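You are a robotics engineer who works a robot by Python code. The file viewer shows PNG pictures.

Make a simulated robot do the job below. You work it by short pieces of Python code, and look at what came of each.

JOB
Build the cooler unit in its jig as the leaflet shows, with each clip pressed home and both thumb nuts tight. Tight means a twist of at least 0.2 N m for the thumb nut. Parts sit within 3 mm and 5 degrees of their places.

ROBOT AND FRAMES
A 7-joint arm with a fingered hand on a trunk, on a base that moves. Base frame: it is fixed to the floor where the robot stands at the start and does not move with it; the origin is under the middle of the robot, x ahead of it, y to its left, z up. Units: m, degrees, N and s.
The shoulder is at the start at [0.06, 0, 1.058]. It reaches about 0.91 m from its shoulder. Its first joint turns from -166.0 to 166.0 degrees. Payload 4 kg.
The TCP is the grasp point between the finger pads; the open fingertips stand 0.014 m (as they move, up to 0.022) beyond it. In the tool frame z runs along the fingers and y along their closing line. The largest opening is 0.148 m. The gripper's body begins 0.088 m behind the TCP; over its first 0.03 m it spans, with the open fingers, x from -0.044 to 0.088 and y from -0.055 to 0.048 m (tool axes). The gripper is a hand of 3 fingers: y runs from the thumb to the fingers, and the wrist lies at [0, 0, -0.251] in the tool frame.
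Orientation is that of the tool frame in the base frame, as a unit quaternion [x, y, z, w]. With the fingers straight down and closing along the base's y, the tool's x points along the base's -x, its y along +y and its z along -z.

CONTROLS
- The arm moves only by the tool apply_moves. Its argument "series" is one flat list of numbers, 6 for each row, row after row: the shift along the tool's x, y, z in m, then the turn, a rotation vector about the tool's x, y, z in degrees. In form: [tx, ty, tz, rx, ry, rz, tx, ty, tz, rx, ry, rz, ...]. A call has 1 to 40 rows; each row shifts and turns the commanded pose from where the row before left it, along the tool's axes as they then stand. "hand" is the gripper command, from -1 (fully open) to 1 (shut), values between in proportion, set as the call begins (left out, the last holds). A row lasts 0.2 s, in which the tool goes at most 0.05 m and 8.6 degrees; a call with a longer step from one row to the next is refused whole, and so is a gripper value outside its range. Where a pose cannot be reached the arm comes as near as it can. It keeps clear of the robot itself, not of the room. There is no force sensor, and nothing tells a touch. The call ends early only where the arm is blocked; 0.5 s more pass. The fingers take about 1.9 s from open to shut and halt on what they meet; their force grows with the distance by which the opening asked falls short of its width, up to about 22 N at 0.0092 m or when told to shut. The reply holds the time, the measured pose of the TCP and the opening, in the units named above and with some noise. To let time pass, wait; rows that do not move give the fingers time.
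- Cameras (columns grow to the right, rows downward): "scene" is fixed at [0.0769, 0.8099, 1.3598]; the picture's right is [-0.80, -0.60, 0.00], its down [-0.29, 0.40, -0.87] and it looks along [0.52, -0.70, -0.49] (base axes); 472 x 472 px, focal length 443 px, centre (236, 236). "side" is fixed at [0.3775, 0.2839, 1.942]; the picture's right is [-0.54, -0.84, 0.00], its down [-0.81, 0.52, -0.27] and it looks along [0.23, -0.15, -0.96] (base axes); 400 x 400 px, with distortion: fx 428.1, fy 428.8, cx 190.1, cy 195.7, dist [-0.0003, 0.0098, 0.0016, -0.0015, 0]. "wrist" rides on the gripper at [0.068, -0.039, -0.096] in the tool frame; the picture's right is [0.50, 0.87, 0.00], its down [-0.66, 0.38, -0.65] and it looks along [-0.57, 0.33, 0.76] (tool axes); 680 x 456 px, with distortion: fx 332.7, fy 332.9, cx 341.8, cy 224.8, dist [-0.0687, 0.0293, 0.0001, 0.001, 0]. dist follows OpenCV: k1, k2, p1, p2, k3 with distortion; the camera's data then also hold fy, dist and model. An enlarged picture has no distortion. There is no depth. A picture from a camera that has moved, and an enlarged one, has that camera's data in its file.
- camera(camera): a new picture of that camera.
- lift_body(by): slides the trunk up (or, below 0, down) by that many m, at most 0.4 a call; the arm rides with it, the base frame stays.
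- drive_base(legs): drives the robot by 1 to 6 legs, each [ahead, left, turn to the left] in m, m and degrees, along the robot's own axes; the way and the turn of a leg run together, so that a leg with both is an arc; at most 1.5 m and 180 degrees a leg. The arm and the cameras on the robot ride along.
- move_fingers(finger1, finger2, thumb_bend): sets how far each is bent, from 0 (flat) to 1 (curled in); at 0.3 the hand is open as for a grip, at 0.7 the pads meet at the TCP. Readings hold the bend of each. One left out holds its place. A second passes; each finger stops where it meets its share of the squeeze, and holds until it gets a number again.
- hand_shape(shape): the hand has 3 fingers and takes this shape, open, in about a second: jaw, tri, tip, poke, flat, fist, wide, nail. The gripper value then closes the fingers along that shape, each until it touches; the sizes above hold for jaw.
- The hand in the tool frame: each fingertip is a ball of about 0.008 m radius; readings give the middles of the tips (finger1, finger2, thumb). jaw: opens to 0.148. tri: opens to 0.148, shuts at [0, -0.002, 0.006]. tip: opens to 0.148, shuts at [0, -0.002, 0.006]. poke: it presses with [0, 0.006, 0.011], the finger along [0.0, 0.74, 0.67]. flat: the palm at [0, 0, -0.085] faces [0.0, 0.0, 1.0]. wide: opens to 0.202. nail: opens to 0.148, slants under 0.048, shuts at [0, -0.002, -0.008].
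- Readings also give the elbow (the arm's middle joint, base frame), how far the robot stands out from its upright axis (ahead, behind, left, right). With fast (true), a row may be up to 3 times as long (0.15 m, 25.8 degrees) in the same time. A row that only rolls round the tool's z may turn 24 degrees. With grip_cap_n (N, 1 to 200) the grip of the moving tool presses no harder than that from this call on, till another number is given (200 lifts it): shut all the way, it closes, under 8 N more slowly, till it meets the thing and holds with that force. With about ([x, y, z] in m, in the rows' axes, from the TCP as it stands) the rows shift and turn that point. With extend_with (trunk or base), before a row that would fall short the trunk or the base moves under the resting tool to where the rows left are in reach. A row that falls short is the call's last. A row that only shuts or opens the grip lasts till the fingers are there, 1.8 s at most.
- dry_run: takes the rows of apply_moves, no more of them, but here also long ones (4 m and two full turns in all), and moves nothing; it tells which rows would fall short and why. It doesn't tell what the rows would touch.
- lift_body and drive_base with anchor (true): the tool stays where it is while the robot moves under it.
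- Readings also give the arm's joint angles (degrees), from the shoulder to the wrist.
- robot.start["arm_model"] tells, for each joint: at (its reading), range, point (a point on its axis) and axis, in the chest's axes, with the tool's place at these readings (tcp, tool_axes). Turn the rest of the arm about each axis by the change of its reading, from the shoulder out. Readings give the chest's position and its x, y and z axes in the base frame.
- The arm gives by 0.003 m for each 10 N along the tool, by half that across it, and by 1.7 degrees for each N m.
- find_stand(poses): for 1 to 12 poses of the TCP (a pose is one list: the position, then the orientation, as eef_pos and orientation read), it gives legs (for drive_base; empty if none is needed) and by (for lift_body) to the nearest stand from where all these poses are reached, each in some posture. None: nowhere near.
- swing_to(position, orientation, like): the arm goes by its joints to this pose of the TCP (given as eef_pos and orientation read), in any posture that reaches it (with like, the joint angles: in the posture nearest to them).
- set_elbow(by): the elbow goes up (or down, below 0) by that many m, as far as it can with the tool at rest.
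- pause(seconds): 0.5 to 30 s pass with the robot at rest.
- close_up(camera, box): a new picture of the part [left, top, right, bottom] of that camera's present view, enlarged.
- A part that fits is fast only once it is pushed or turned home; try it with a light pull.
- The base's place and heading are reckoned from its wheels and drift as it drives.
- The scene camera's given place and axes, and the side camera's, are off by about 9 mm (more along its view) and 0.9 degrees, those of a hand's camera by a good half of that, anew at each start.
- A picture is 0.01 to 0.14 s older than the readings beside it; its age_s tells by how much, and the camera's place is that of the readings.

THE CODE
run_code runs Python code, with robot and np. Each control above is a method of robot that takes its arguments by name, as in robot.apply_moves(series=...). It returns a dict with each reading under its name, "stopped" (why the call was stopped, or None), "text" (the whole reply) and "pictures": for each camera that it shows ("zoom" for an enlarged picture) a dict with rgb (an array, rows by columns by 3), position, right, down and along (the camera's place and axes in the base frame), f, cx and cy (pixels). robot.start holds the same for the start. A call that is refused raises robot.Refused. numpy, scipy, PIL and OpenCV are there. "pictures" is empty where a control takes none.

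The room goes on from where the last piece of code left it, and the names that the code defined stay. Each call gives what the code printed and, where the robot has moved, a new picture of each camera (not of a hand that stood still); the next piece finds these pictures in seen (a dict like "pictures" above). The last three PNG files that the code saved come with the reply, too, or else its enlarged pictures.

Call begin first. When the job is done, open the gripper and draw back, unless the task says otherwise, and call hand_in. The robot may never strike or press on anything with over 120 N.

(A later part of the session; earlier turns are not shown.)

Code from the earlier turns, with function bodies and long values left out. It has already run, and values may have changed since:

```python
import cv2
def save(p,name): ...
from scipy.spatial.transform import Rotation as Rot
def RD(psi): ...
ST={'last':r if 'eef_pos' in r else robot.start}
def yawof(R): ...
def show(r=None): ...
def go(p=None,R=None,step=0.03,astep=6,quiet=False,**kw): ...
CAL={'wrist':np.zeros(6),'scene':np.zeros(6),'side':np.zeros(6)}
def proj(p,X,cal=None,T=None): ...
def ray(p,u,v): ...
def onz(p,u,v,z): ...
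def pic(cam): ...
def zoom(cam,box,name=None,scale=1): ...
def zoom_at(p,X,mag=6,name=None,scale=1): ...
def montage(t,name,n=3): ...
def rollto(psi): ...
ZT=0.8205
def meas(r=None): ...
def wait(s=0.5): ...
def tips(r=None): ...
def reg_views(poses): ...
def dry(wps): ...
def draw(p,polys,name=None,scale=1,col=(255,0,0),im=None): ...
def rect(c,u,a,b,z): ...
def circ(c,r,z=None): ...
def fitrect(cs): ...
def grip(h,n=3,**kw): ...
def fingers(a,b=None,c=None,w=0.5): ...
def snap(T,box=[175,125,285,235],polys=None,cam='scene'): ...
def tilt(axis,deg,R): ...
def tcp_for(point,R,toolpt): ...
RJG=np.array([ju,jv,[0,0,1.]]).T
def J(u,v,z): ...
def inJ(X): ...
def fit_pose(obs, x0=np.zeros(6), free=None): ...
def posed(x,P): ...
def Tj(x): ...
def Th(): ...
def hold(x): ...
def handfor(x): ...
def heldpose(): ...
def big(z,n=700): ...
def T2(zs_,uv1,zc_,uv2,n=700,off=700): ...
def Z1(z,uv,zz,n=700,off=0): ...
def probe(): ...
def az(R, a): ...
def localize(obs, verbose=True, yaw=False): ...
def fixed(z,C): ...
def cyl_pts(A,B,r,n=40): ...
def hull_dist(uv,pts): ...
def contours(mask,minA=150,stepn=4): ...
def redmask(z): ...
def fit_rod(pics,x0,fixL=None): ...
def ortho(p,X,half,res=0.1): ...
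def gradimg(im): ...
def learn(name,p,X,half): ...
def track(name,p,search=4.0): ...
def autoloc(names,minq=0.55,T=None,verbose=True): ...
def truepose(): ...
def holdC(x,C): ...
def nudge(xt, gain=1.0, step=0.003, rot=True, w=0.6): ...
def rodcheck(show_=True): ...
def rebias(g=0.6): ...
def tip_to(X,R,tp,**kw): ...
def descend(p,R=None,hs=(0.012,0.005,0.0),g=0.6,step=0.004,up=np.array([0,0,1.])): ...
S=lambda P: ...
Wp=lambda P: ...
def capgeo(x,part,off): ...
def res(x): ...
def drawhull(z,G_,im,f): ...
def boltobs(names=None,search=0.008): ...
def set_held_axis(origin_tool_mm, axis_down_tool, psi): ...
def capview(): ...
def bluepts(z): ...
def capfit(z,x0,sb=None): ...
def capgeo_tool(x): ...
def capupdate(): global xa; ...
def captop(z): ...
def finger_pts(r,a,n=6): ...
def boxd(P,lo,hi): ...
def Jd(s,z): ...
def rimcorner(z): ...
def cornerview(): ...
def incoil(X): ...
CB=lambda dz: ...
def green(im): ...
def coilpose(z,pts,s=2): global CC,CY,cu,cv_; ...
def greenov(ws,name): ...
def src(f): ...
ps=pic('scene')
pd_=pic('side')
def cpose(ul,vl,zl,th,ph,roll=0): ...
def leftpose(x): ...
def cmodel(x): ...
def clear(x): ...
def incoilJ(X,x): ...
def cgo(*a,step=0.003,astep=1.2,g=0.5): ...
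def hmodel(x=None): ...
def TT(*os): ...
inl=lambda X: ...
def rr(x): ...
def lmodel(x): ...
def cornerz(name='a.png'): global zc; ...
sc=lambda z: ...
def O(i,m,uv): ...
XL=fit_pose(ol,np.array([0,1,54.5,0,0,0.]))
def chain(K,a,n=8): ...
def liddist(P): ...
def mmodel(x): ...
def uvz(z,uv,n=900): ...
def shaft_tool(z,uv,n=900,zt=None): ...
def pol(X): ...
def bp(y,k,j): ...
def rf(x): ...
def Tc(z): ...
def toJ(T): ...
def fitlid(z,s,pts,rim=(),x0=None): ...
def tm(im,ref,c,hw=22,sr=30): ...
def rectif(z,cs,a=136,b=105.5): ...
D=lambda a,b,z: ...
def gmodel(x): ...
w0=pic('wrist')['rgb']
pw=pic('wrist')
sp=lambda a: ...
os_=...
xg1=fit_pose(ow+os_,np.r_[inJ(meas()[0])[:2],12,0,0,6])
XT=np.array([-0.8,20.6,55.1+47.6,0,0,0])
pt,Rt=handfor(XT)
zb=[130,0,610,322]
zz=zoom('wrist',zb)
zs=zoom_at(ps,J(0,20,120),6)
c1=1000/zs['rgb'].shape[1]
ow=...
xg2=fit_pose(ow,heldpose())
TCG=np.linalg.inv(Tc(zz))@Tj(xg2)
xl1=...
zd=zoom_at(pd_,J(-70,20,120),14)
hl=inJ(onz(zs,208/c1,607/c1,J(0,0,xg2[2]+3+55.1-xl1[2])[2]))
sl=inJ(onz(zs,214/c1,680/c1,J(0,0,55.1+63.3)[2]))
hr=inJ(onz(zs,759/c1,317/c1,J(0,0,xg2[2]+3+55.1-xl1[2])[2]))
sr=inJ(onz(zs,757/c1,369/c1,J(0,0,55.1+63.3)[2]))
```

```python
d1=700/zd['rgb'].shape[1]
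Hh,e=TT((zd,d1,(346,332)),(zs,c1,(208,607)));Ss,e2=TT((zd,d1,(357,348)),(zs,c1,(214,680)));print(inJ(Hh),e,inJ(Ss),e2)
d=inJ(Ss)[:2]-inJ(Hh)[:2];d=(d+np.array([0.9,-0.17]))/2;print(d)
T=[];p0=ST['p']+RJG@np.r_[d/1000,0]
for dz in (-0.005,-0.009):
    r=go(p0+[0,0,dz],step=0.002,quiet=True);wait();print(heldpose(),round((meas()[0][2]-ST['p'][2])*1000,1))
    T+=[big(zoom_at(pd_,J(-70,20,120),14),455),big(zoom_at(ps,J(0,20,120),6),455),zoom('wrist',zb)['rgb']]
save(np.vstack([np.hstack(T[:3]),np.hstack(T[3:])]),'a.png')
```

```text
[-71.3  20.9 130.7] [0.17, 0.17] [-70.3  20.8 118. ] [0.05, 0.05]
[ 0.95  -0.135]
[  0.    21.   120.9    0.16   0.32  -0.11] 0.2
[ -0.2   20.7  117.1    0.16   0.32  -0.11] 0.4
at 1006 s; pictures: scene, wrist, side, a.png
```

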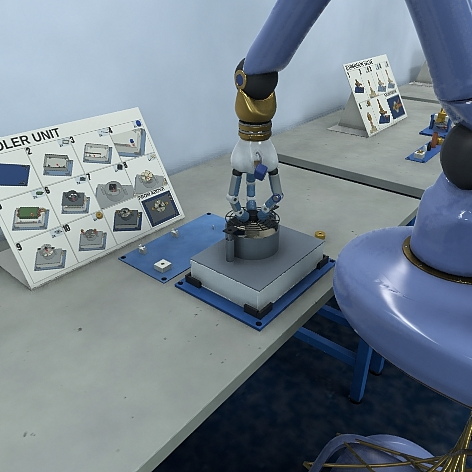

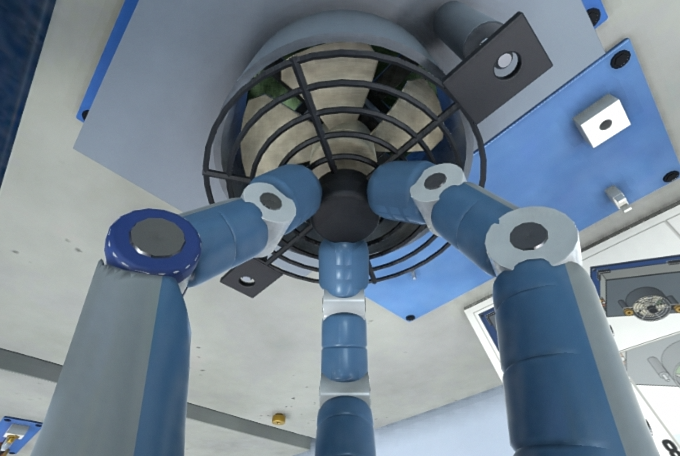

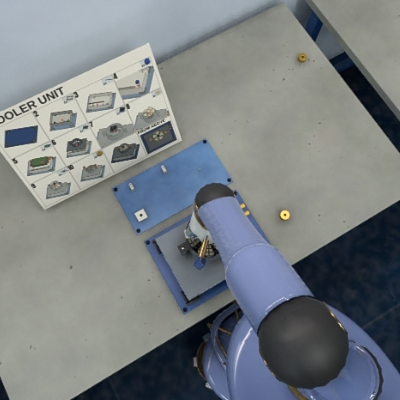

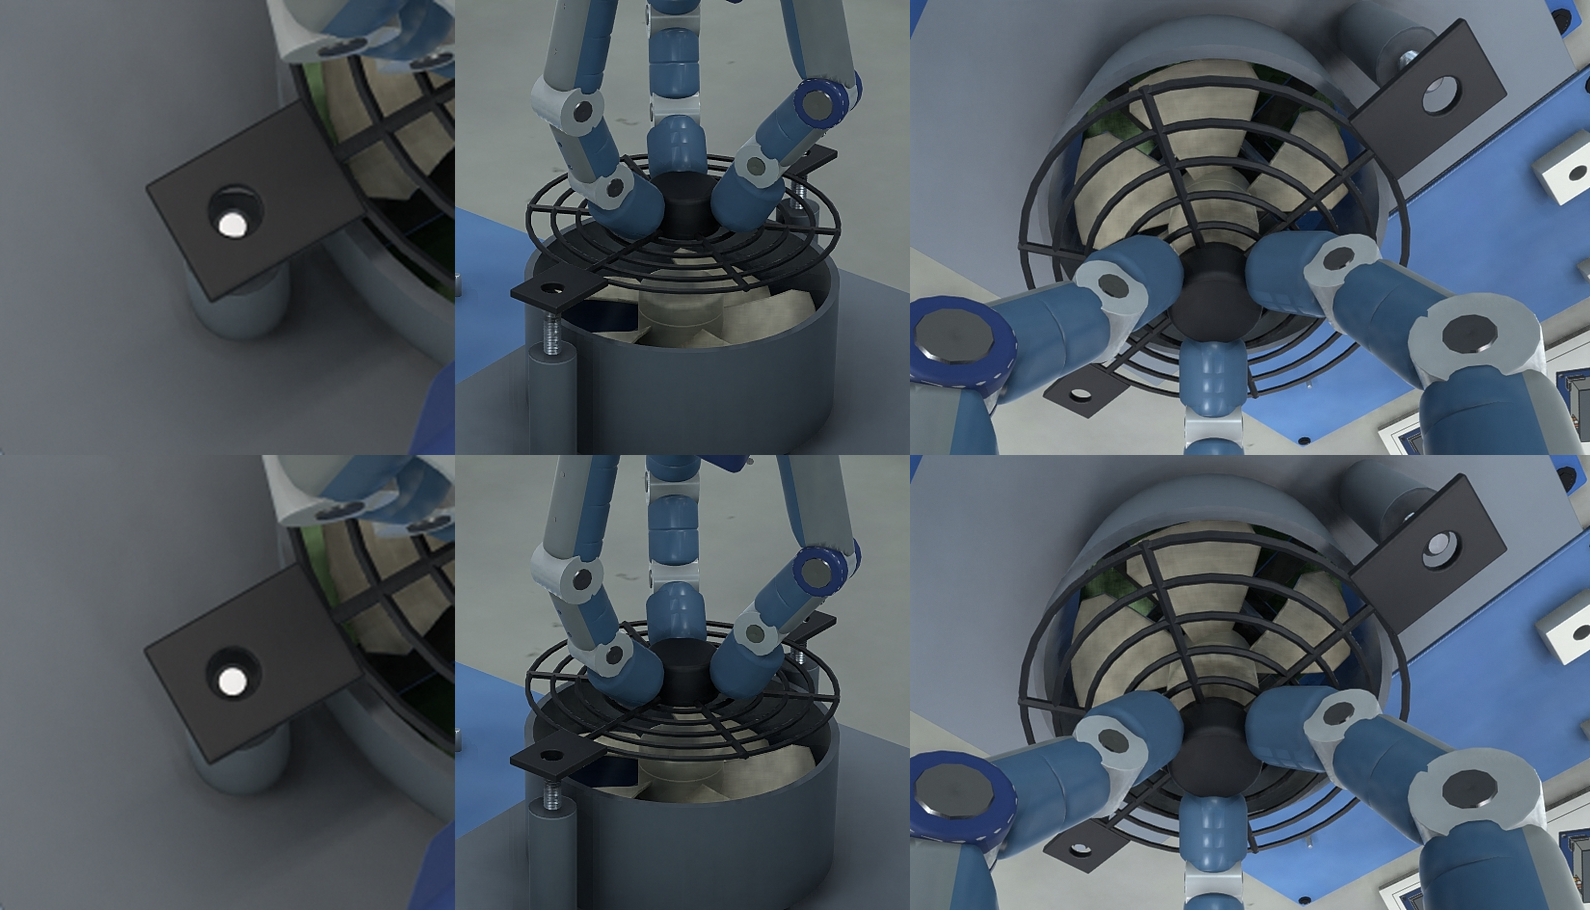

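```python
T=[];p0=p0+RJG@np.array([0,-0.0003,0])
for dz in (-0.013,-0.019,-0.0245):
    r=go(p0+[0,0,dz],step=0.002,quiet=True);wait();lag=(meas()[0][2]-ST['p'][2])*1000;print(heldpose(),round(lag,1))
    T+=[np.hstack([big(zoom_at(pd_,J(-70,20,120),14),455),big(zoom_at(ps,J(0,20,120),6),455),zoom('wrist',zb)['rgb']])]
    if lag>2.5: break
save(np.vstack(T),'a.png')
```

```text
[ -0.6   20.4  112.6    0.16   0.32  -0.11] -0.1
[  1.1   22.3  105.7    0.14   0.48   0.05] -1.0
[ -0.4   21.   101.9    0.14   0.48  -0.12] 0.7
at 1010 s; pictures: scene, wrist, side, a.png
```

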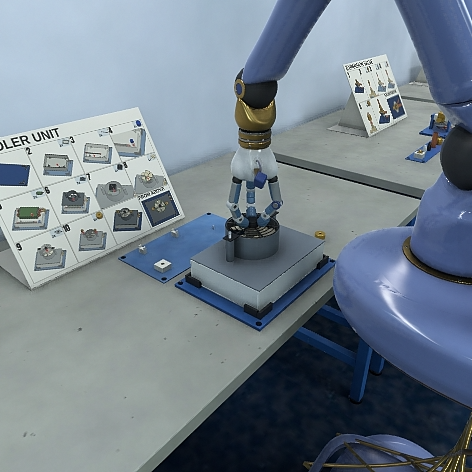

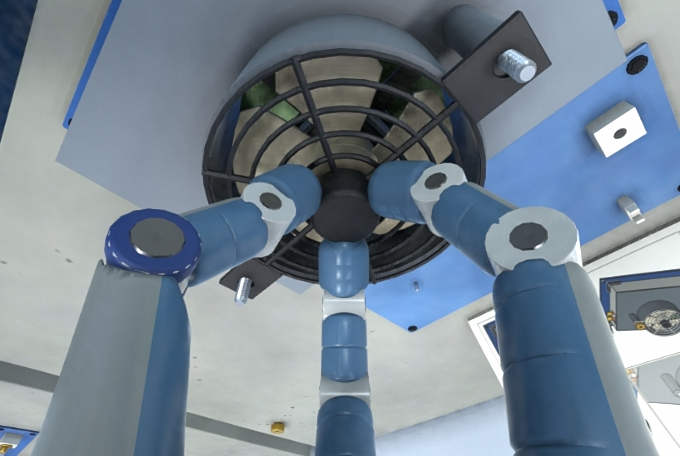

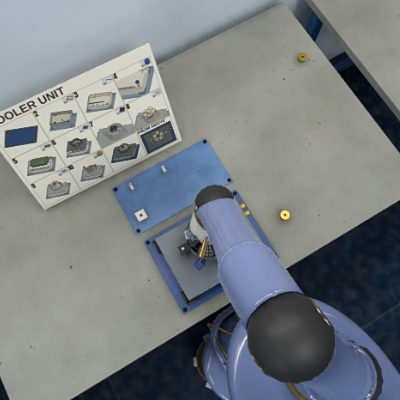

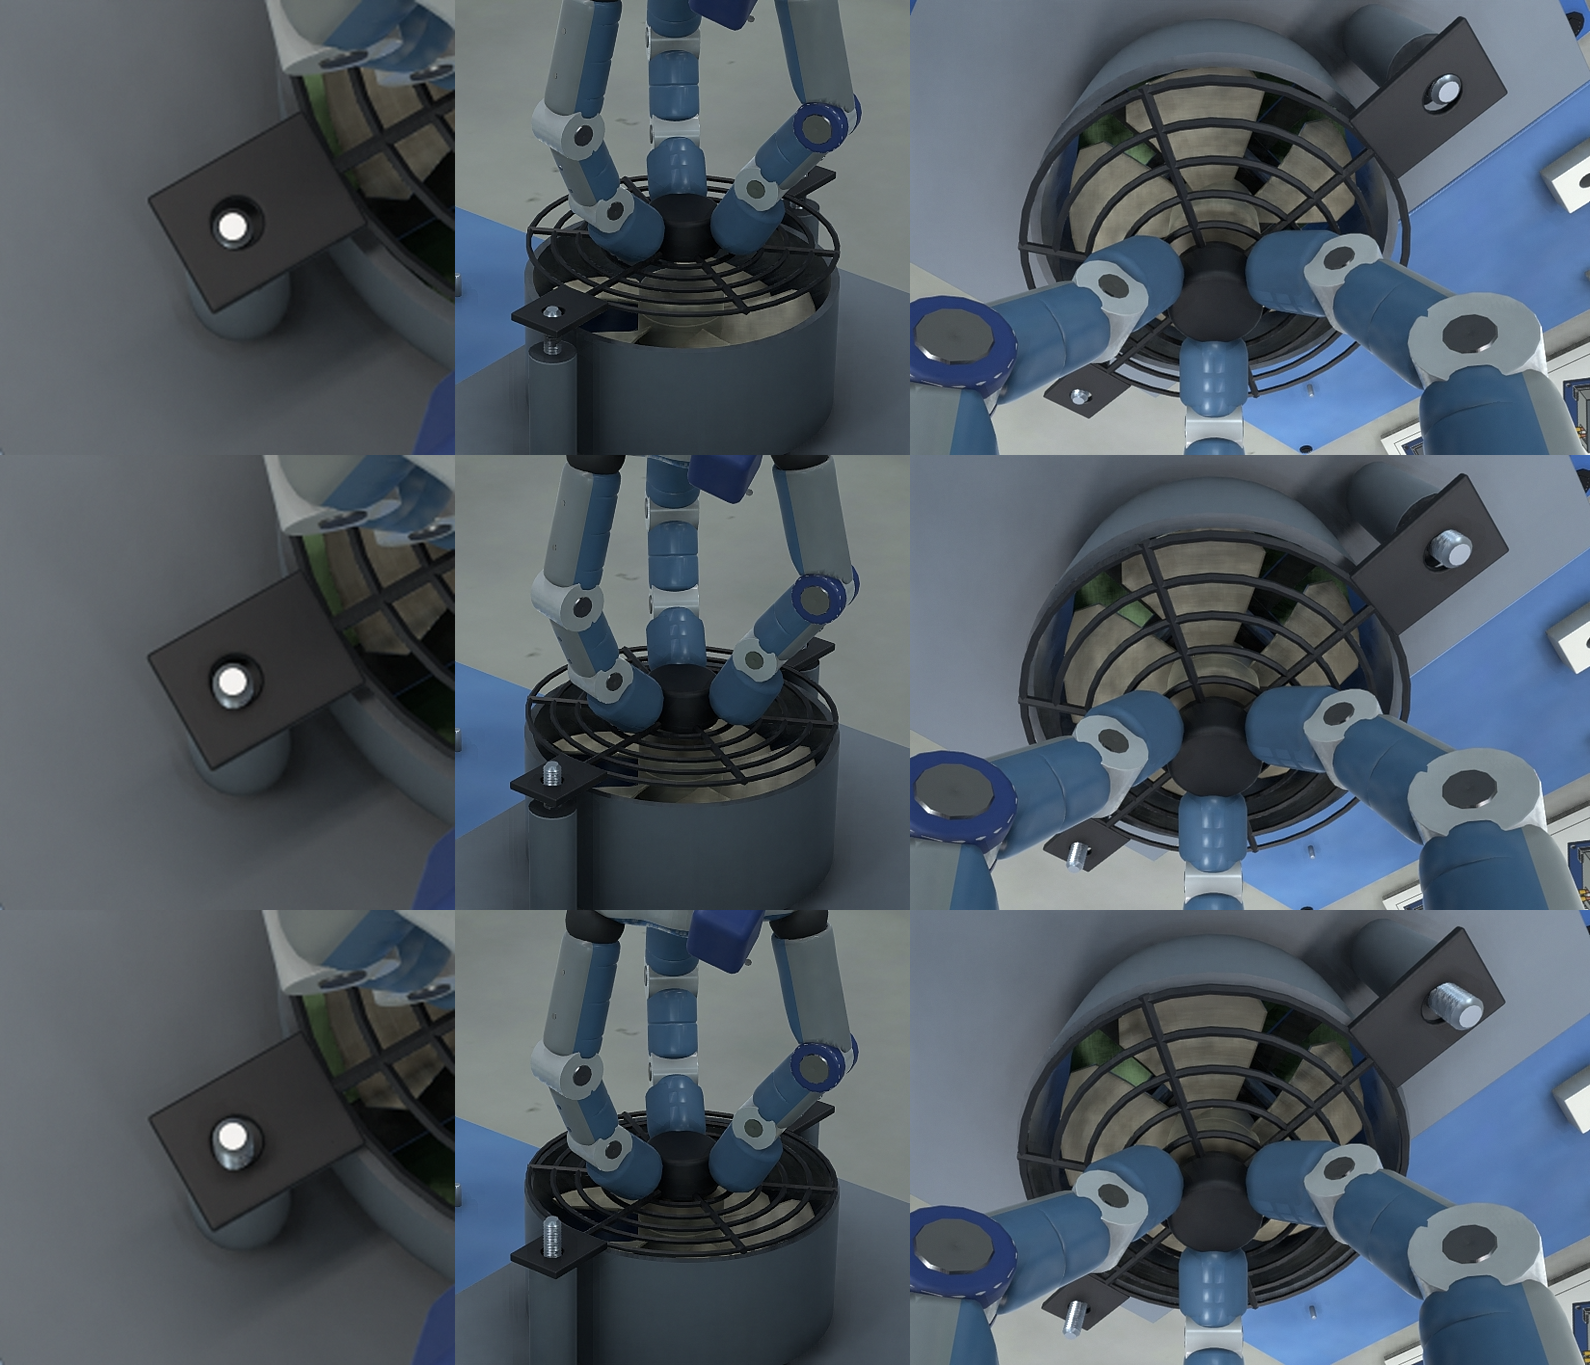

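```python
go(p0+[0,0,-0.0265],step=0.002,quiet=True);wait();print(round((meas()[0][2]-ST['p'][2])*1000,1))
go(p0+[0,0,-0.0240],step=0.002,quiet=True);wait()
grip(0.55,3)
go(ST['p']+[0,0,0.012],step=0.003,quiet=True);go(ST['p']+[0,0,0.06],step=0.015,quiet=True)
go([0.60,-0.17,1.0],-150,astep=8,quiet=True,hand=0.0);wait()
zd=zoom_at(pd_,J(0,20,105),5.5);zs=zoom_at(ps,J(0,20,105),6);save(np.hstack([big(zd,900),big(zs,900)]),'b.png')
N1=np.array([0.479,-0.076,0.83]);N2=np.array([0.8415,-0.4007,0.83])
zn=[zoom_at(pd_,N1,20),zoom_at(ps,N1,20),zoom_at(pd_,N2,20),zoom_at(ps,N2,24)];montage([big(z,480) for z in zn],'a.png',4)
pw=pic('wrist');print(proj(pw,N1));zw=zoom_at(pw,N1,8);save(zw,'c.png')
```

```text
2.5
w 0.033 tips [[20.8, 12.1, 6.4], [-21.0, 12.4, 6.2], [0.5, -23.5, 6.2]]
[122.5237  49.5543]
at 1020 s; pictures: scene, wrist, side, b.png, a.png, c.png
```

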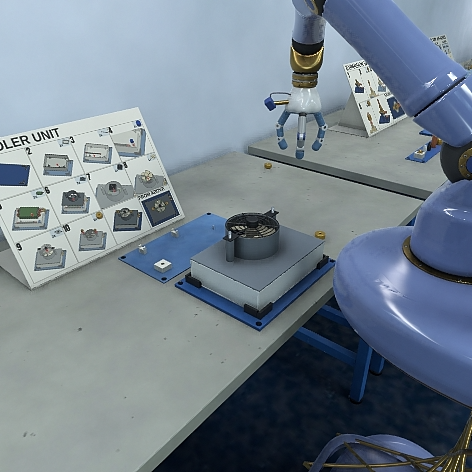

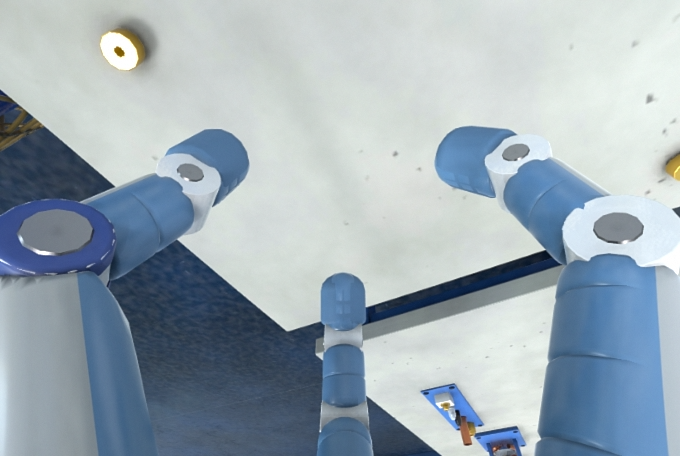

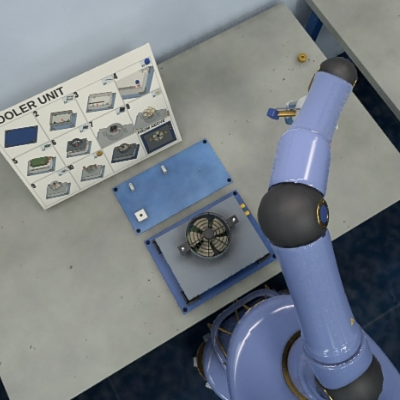

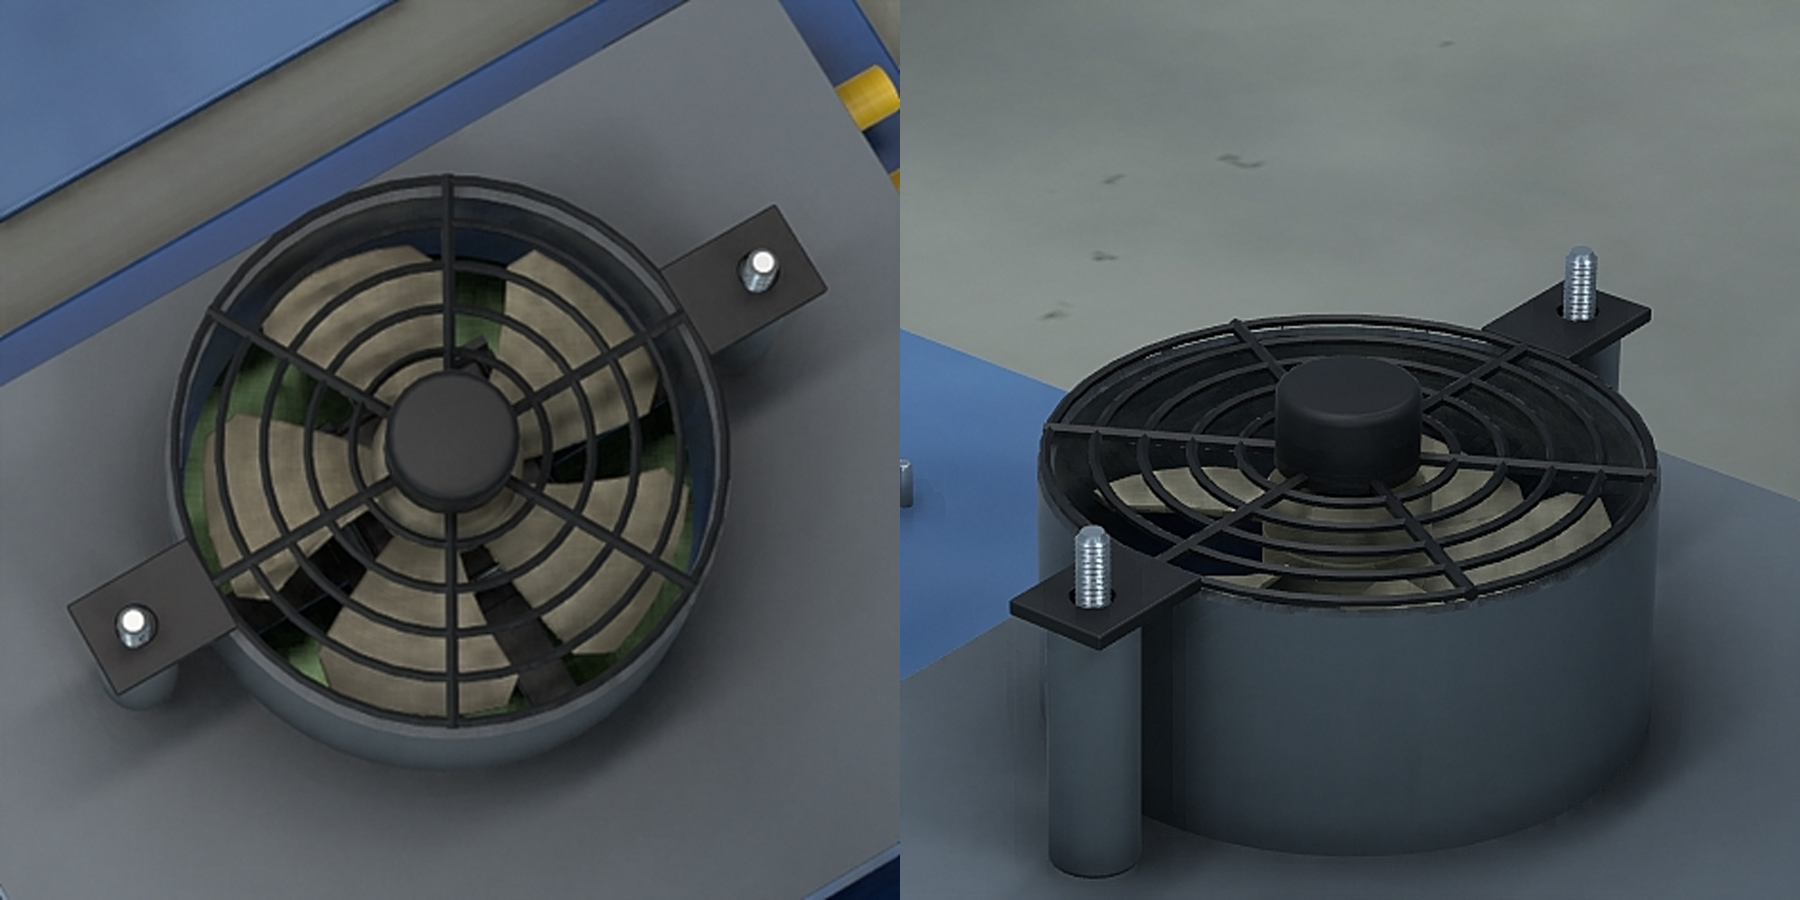

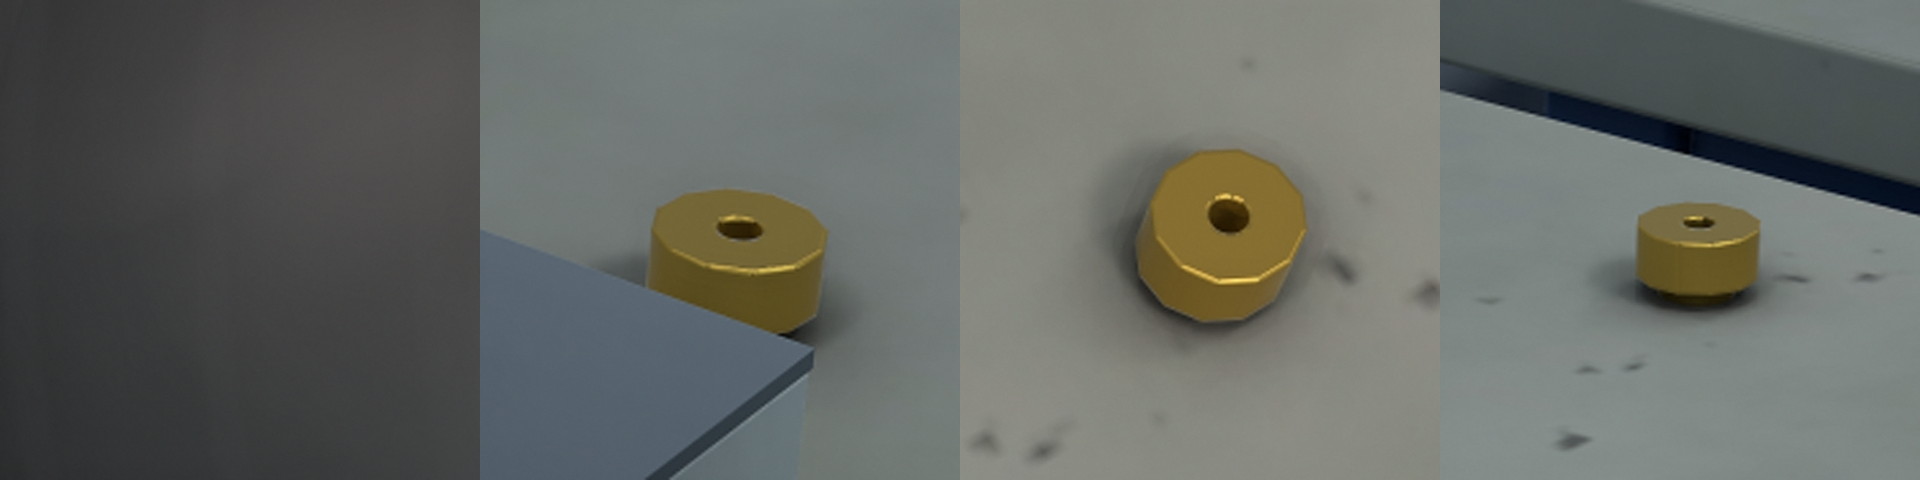

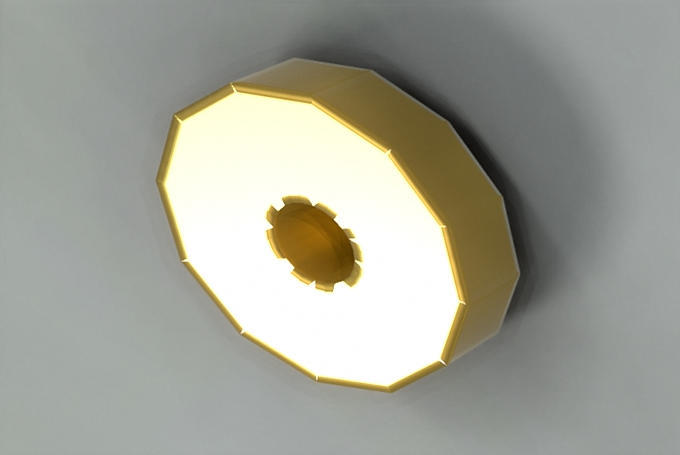

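```python
n1=480/zn[1]['rgb'].shape[1]
NT,e=TT((zw,1,(313,243)),(zn[1],n1,(259,228)));print(NT,e)
V=np.array([onz(zw,u,v,NT[2]) for u,v in [(157,180),(176,116),(234,83),(314,100),(391,149),(446,225),(466,303),(446,363),(391,393),(317,381),(241,333),(183,261)]]);print(V.mean(0),np.linalg.norm(V-V.mean(0),axis=1).round(4),np.degrees(np.arctan2(*(V-V.mean(0))[:,1::-1].T)).round(0))
NT2,e=TT((zn[2],480/zn[2]['rgb'].shape[1],(269,214)),(zn[3],480/zn[3]['rgb'].shape[1],(258,222)));print(NT2,e)
NC=np.r_[(NT[:2]+V.mean(0)[:2])/2,ZT]
ST['psi']=-150
go([0.49,-0.09,0.97],-150,quiet=True,hand=0.5);rollto(25);
pg=np.r_[NC[:2],0.8368]
descend(pg,RD(25),hs=(0.05,0.022,0.008,0.0),g=0.7,step=0.012)
print([(np.round((t-NC)*1000,1)).tolist() for t in tips()])
zz=zoom('wrist',[243,120,443,260]);draw(zz,[circ(NT,0.013)],'b.png',scale=1.5)
```

```text
[ 0.4784 -0.0762  0.8346] [0.22, 0.22]
[ 0.4787 -0.0762  0.8346] [0.0129 0.0128 0.0129 0.0126 0.0128 0.0127 0.0128 0.0128 0.0129 0.0129 0.0128 0.0128] [ 126.   96.   65.   35.    6.  -23.  -54.  -83. -114. -144. -174.  156.]
[ 0.8422 -0.4032  0.8355] [0.05, 0.05]
t 1031.7 pos [ 0.4778 -0.077   0.8356] yaw 24.6 err mm [-0.7 -0.8 -1.2] deg [ 0.1 -0.1 -0.4] w 0.0358 q [25.9, 38.0, -4.1, 125.5, 9.0, 16.9, -152.1]
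[[-26.5, 1.5, 9.3], [15.3, 20.1, 9.8], [10.8, -25.0, 9.3]]
at 1032 s; pictures: scene, wrist, side, b.png
```

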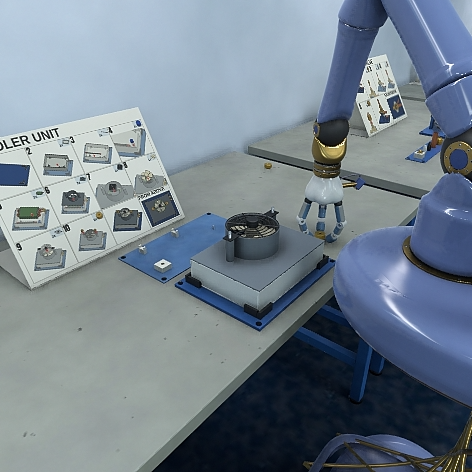

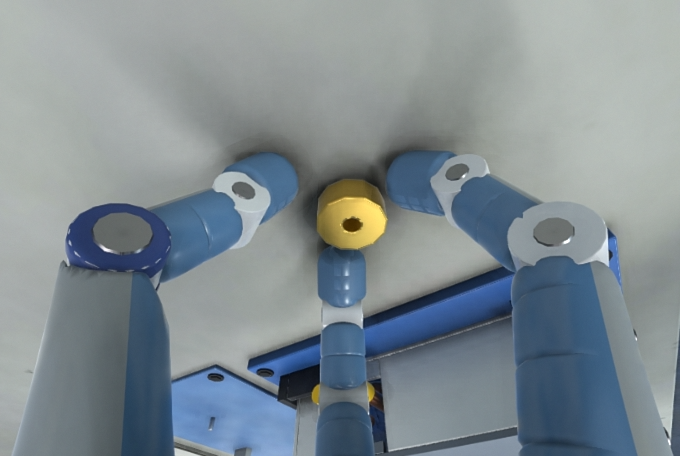

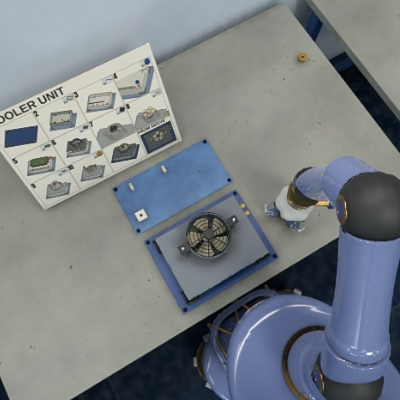

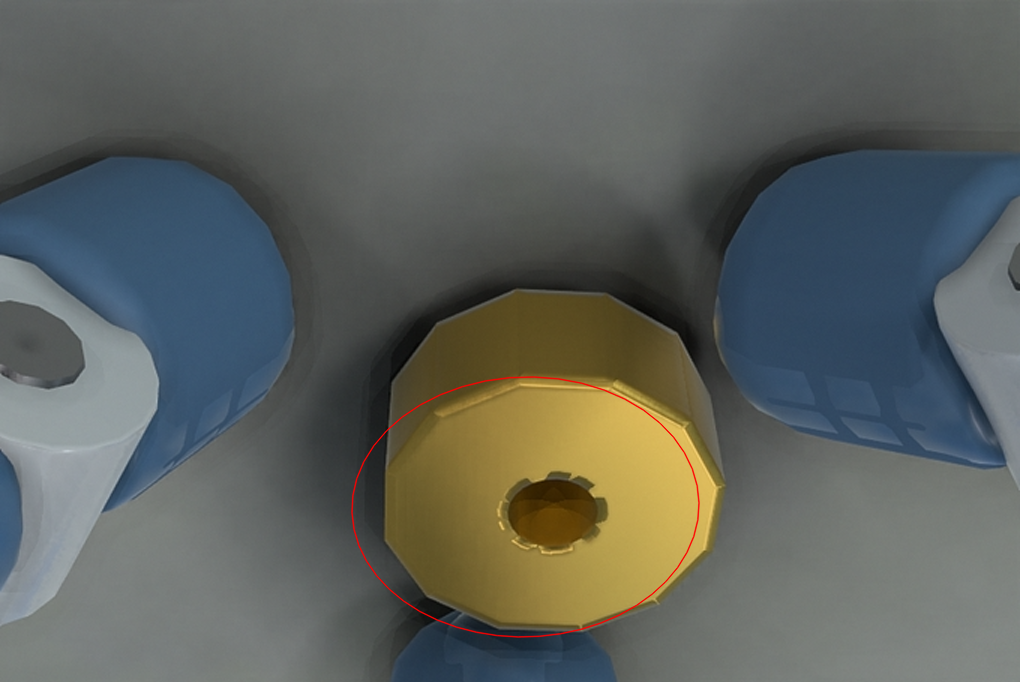

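```python
go(ST['p']+0.003*np.array([np.cos(np.radians(145)),np.sin(np.radians(145)),0.2]),RD(22),step=0.002,quiet=True);wait();show()
za=zoom('wrist',[243,120,443,260])
grip(1,3,grip_cap_n=7);zb_=zoom('wrist',[243,120,443,260])
go(ST['p']+[0,0,0.015],step=0.003,quiet=True);wait(1.0);print((np.array(ST['last']['fingertips'])*1000).round(1).tolist())
zz=zoom('wrist',[243,120,443,260]);save(np.hstack([za['rgb'],zb_['rgb'],zz['rgb']]),'a.png');save(cv2.resize(zz['rgb'],None,fx=2,fy=2,interpolation=cv2.INTER_CUBIC),'b.png')
zs=zoom_at(ps,NT+[0,0,0.015],12);save(big(zs,700),'c.png')
```

```text
t 1033.0 pos [ 0.4765 -0.0766  0.8354] yaw 21.9 err mm [ 0.4 -2.1 -2. ] deg [ 0.1  0.  -0.1] w 0.0358 q [25.7, 37.8, -4.5, 126.1, 10.0, 16.6, -150.3]
w 0.0206 tips [[15.7, 8.1, 5.6], [-16.1, 10.0, 6.1], [0.2, -17.3, 6.0]]
[[16.1, 9.4, 5.4], [-16.1, 10.0, 6.1], [0.2, -17.3, 6.0]]
at 1038 s; pictures: scene, wrist, side, b.png, c.png
```

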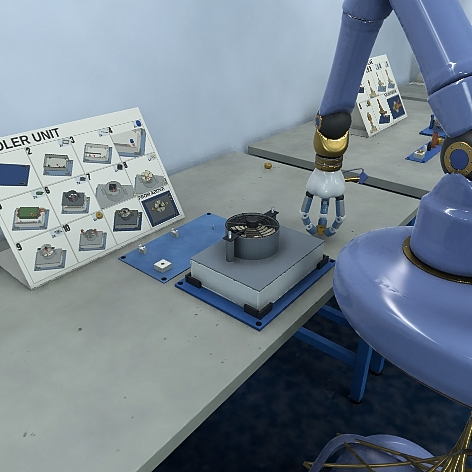

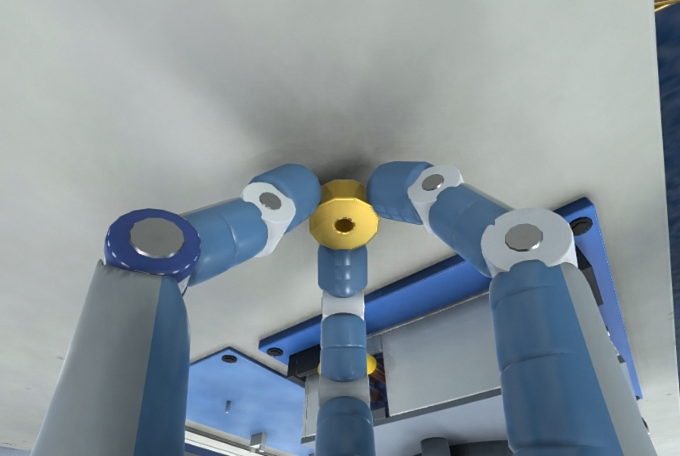

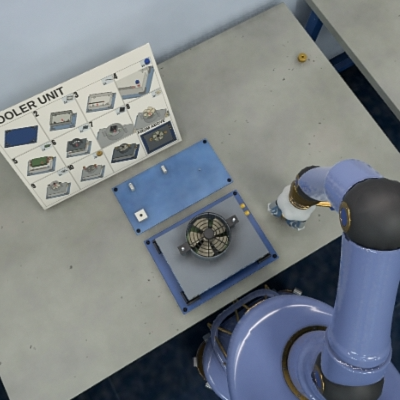

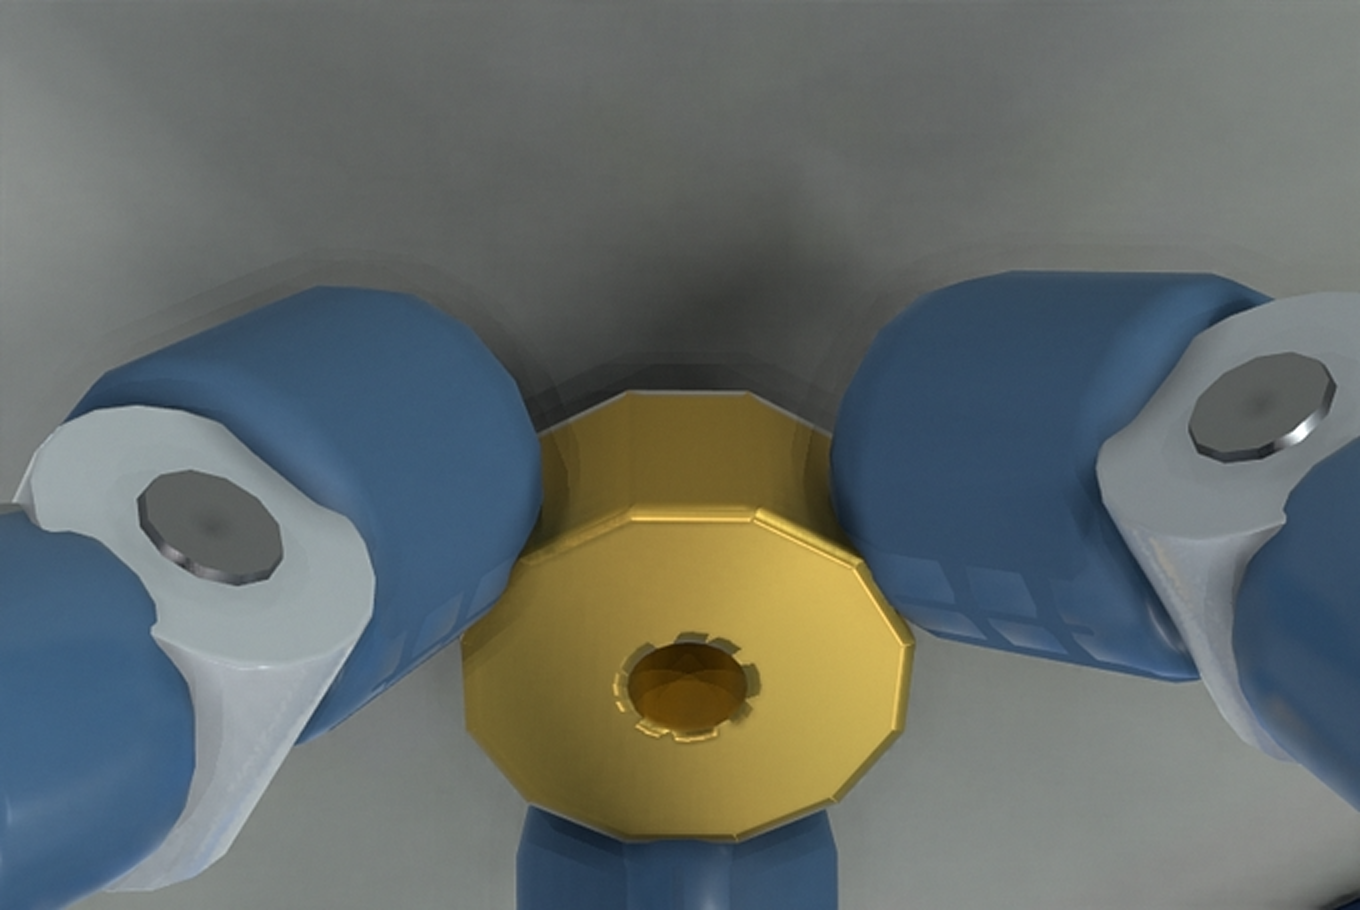

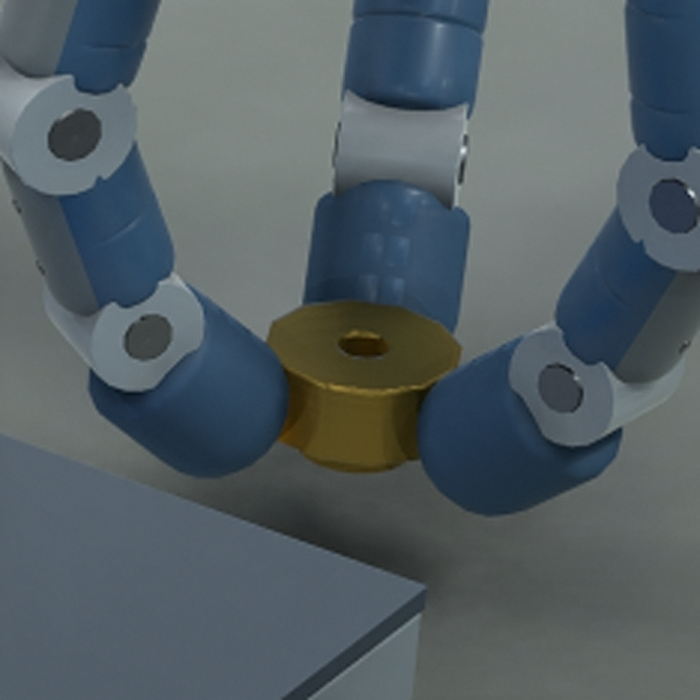

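```python
def nv(k,z=14.5,R=12.9): a=np.radians(30*k);return (R*np.cos(a),R*np.sin(a),z)
def nutfit(zz,top,low,extra=(),s=2):
    # top: vertices in the picture, clockwise in the picture from the near-left one
    psi=yawof(meas()[1]);a0=(210+psi+15)+92.24;a0=(a0+180)%360-180
    ob=[(zz,s,nv(-k),uv) for k,uv in enumerate(top) if uv]+[(zz,s,nv(-k,3.5),uv) for k,uv in enumerate(low) if uv]+list(extra)
    x0=np.r_[inJ(meas()[0]+[0,0,-0.015]),0,0,a0];return fit_pose(ob,x0,free=[0,1,2,5]),ob
top=[(631,507),(755,508),(861,561),(914,645),(905,732),(835,803),(736,841),(622,839),None,(466,728),(462,640),(522,556)];low=[(626,392),(750,392)]
xn,ob=nutfit(zz,top,low);xnb=fit_pose(ob,xn)
c1=700/zs['rgb'].shape[1];X,e=TT((zz,2,(687,686)),(zs,c1,(364,344)));print(inJ(X),e,inJ(meas()[0]))
Tcw=Tc(zz);oc=np.array([65.71,-40.78,-88.86])
# nut origin in the tool frame, by way of the camera (no reading noise)
Rtc=meas()[1].T@Tcw[:3,:3];v=(np.linalg.inv(Tcw)@np.r_[J(*xn[:3]),1])[:3]*1000
c=CAL['wrist'];print('in cam',v.round(1))
Rn=np.array([[0.5,0.866,0],[-0.66,0.38,-0.65],[-0.57,0.33,0.76]]).T;U,_,Vt=np.linalg.svd(Rn);Rn=U@Vt
Ttc=np.eye(4);Ttc[:3,3]=np.array([0.068,-0.039,-0.096])+Rn@c[:3];Ttc[:3,:3]=Rn@Rot.from_rotvec(c[3:]).as_matrix()
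print('cam in tool',Ttc[:3,3]*1000,'nut in tool',(Ttc@np.r_[v/1000,1])[:3]*1000, 'via reading',meas()[1].T@(J(*xn[:3])-meas()[0])*1000)
```

```text
pose [217.13 -21.5    7.75   0.     0.   -22.48] res [-0.1  0.   0.1  0.1  0.  -0.  -0.1 -0.1 -0.2  0.   0.1  0.  -0.   0.1  0.2  0.1  0.  -0.  -0.  -0.1 -0.1  0.   0.2 -0.1 -0.1 -0. ]
pose [217.26 -21.49   7.82   0.28  -0.27 -22.63] res [-0.1  0.1  0.1  0.1  0.  -0.  -0.  -0.1 -0.2 -0.   0.  -0.  -0.   0.   0.1  0.1  0.   0.  -0.  -0.1 -0.1  0.1  0.2 -0.1 -0.1 -0. ]
[217.6 -21.5  23.3] [0.58, 0.58] [218.3 -21.1  24.9]
in cam [  0.6  -9.4 131.3]
cam in tool [ 68.0777 -39.7064 -88.2171] nut in tool [-0.2877  1.23   16.5679] via reading [-0.1218  1.1651 17.1727]
at 1038 s; pictures: none, as the robot has not moved
```

```python
TCN=np.linalg.inv(Tc(zz))@Tj(xn);znut0=zz
NOFF=np.array([-0.0002,0.0012,0.0168])
g0=900/zd['rgb'].shape[1]
SR=np.array([69.2,20.6,118.4]);R=RD(35)
pt=tcp_for(J(*SR),R,NOFF)
go([ST['p'][0],ST['p'][1],1.0],step=0.02,quiet=True);go([pt[0],pt[1],1.0],R,step=0.02,quiet=True);ST['psi']=35
descend(pt,R,hs=(0.02,0.008),g=0.7,step=0.005)
zz=zoom('wrist',[143,40,543,308]);save(cv2.resize(zz['rgb'],None,fx=2,fy=2,interpolation=cv2.INTER_CUBIC),'b.png');print(toJ(Tc(zz)@TCN))
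zs=zoom_at(ps,J(*SR),14);zd=zoom_at(pd_,J(*SR),10);save(np.hstack([big(zs,800),big(zd,800)]),'a.png')
```

```text
t 1045.2 pos [0.525  0.0672 0.9715] yaw 35.0 err mm [ 0.4 -2.5  0. ] deg [0.  0.4 0. ] w 0.0205 q [6.8, 17.6, 1.6, 124.1, -0.8, 38.6, -129.3]
[ 70.8   21.   126.9   -0.32  -0.01  -9.29]
at 1045 s; pictures: scene, wrist, side, b.png, a.png
```

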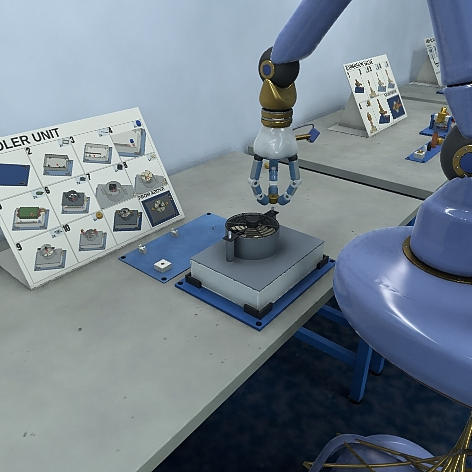

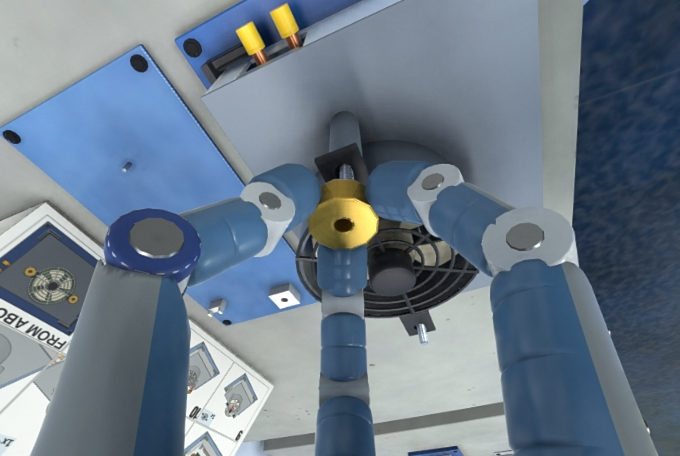

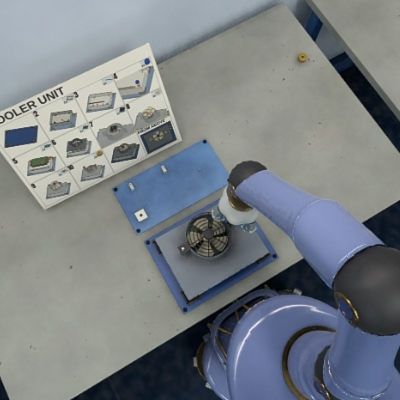

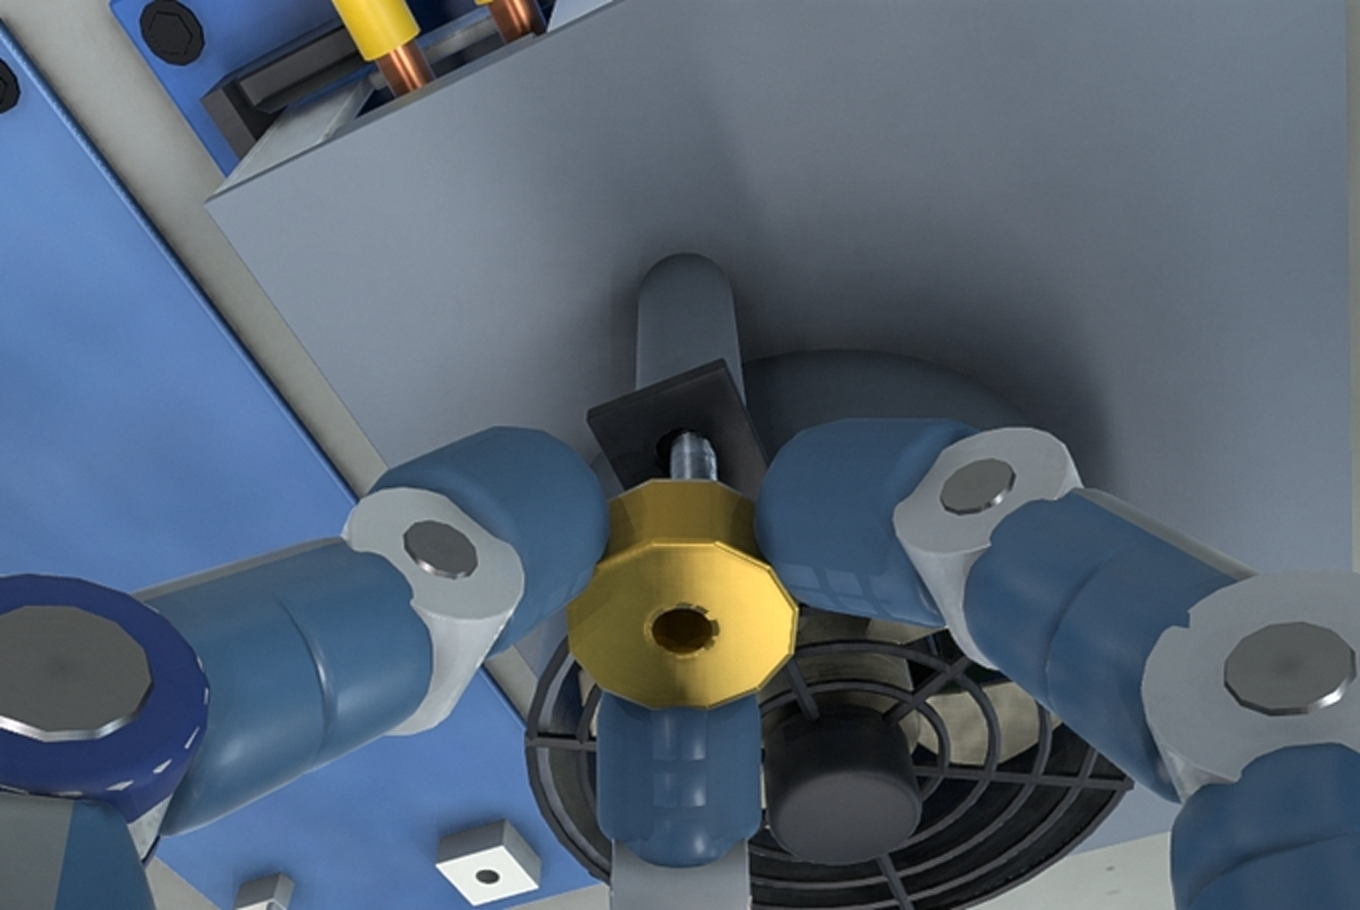

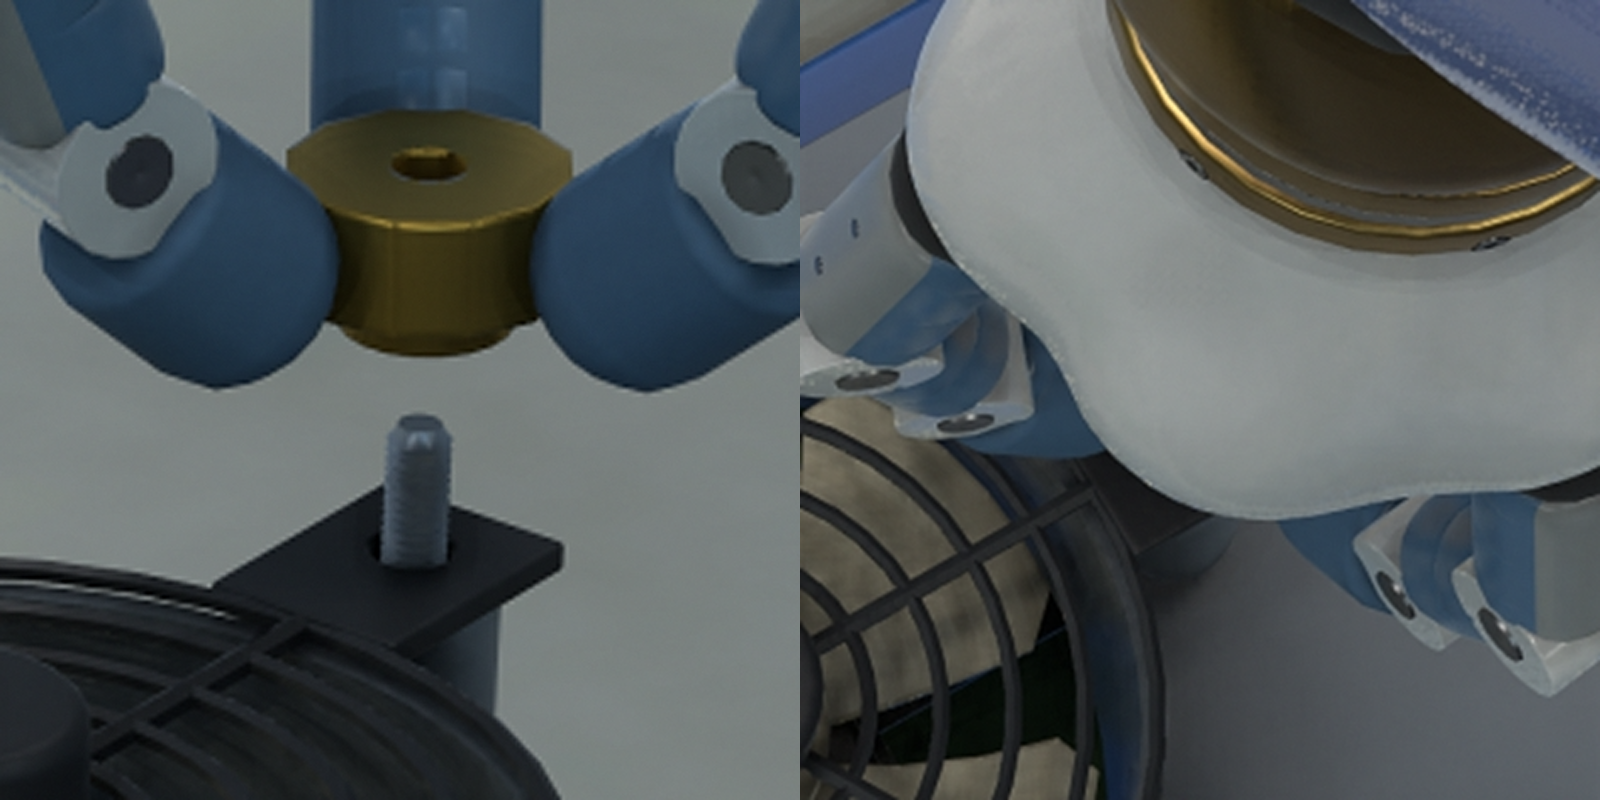

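```python
def latoff(views,X):
    # views: (pic,scale,uv on nut axis,uv on stud axis); returns stud - nut in world xy (m)
    A_=[];b_=[]
    for z,s,un,us in views:
        o,dn=ray(z,un[0]/s,un[1]/s);_,ds=ray(z,us[0]/s,us[1]/s);L=np.linalg.norm((X-o)[:2])
        an,as_=np.arctan2(dn[1],dn[0]),np.arctan2(ds[1],ds[0]);da=(as_-an+np.pi)%(2*np.pi)-np.pi
        A_.append([-np.sin(as_),np.cos(as_)]);b_.append(da*L)
    print('per view mm',np.round(np.array(b_)*1000,2));return np.linalg.lstsq(np.array(A_),np.array(b_),rcond=None)[0]
c1=800/zs['rgb'].shape[1]
d=latoff([(zs,c1,(429,163),(419,421)),(zz,2,(682,627),(693.5,470))],J(*SR));print(d*1000,RJG.T@np.r_[d,0]*1000)
xl1=fitlid(zz,2,[((115,84.6,0),(204,204)),((70,20,50.5),(692,452))],x0=XL)
print(inJ(posed(xl1,[(70,20,63.3)])[0]),toJ(Tc(zz)@TCN))
```

```text
per view mm [-0.18  2.15]
[-1.4772  2.0582] [-1.999  -1.5564  0.    ]
lid [ 0.05 -1.29 53.74  0.66] [-0.  0. -0.  0.]
[ 69.8  19.5 117. ] [ 70.8   21.   126.9   -0.32  -0.01  -9.29]
at 1045 s; pictures: none, as the robot has not moved
```

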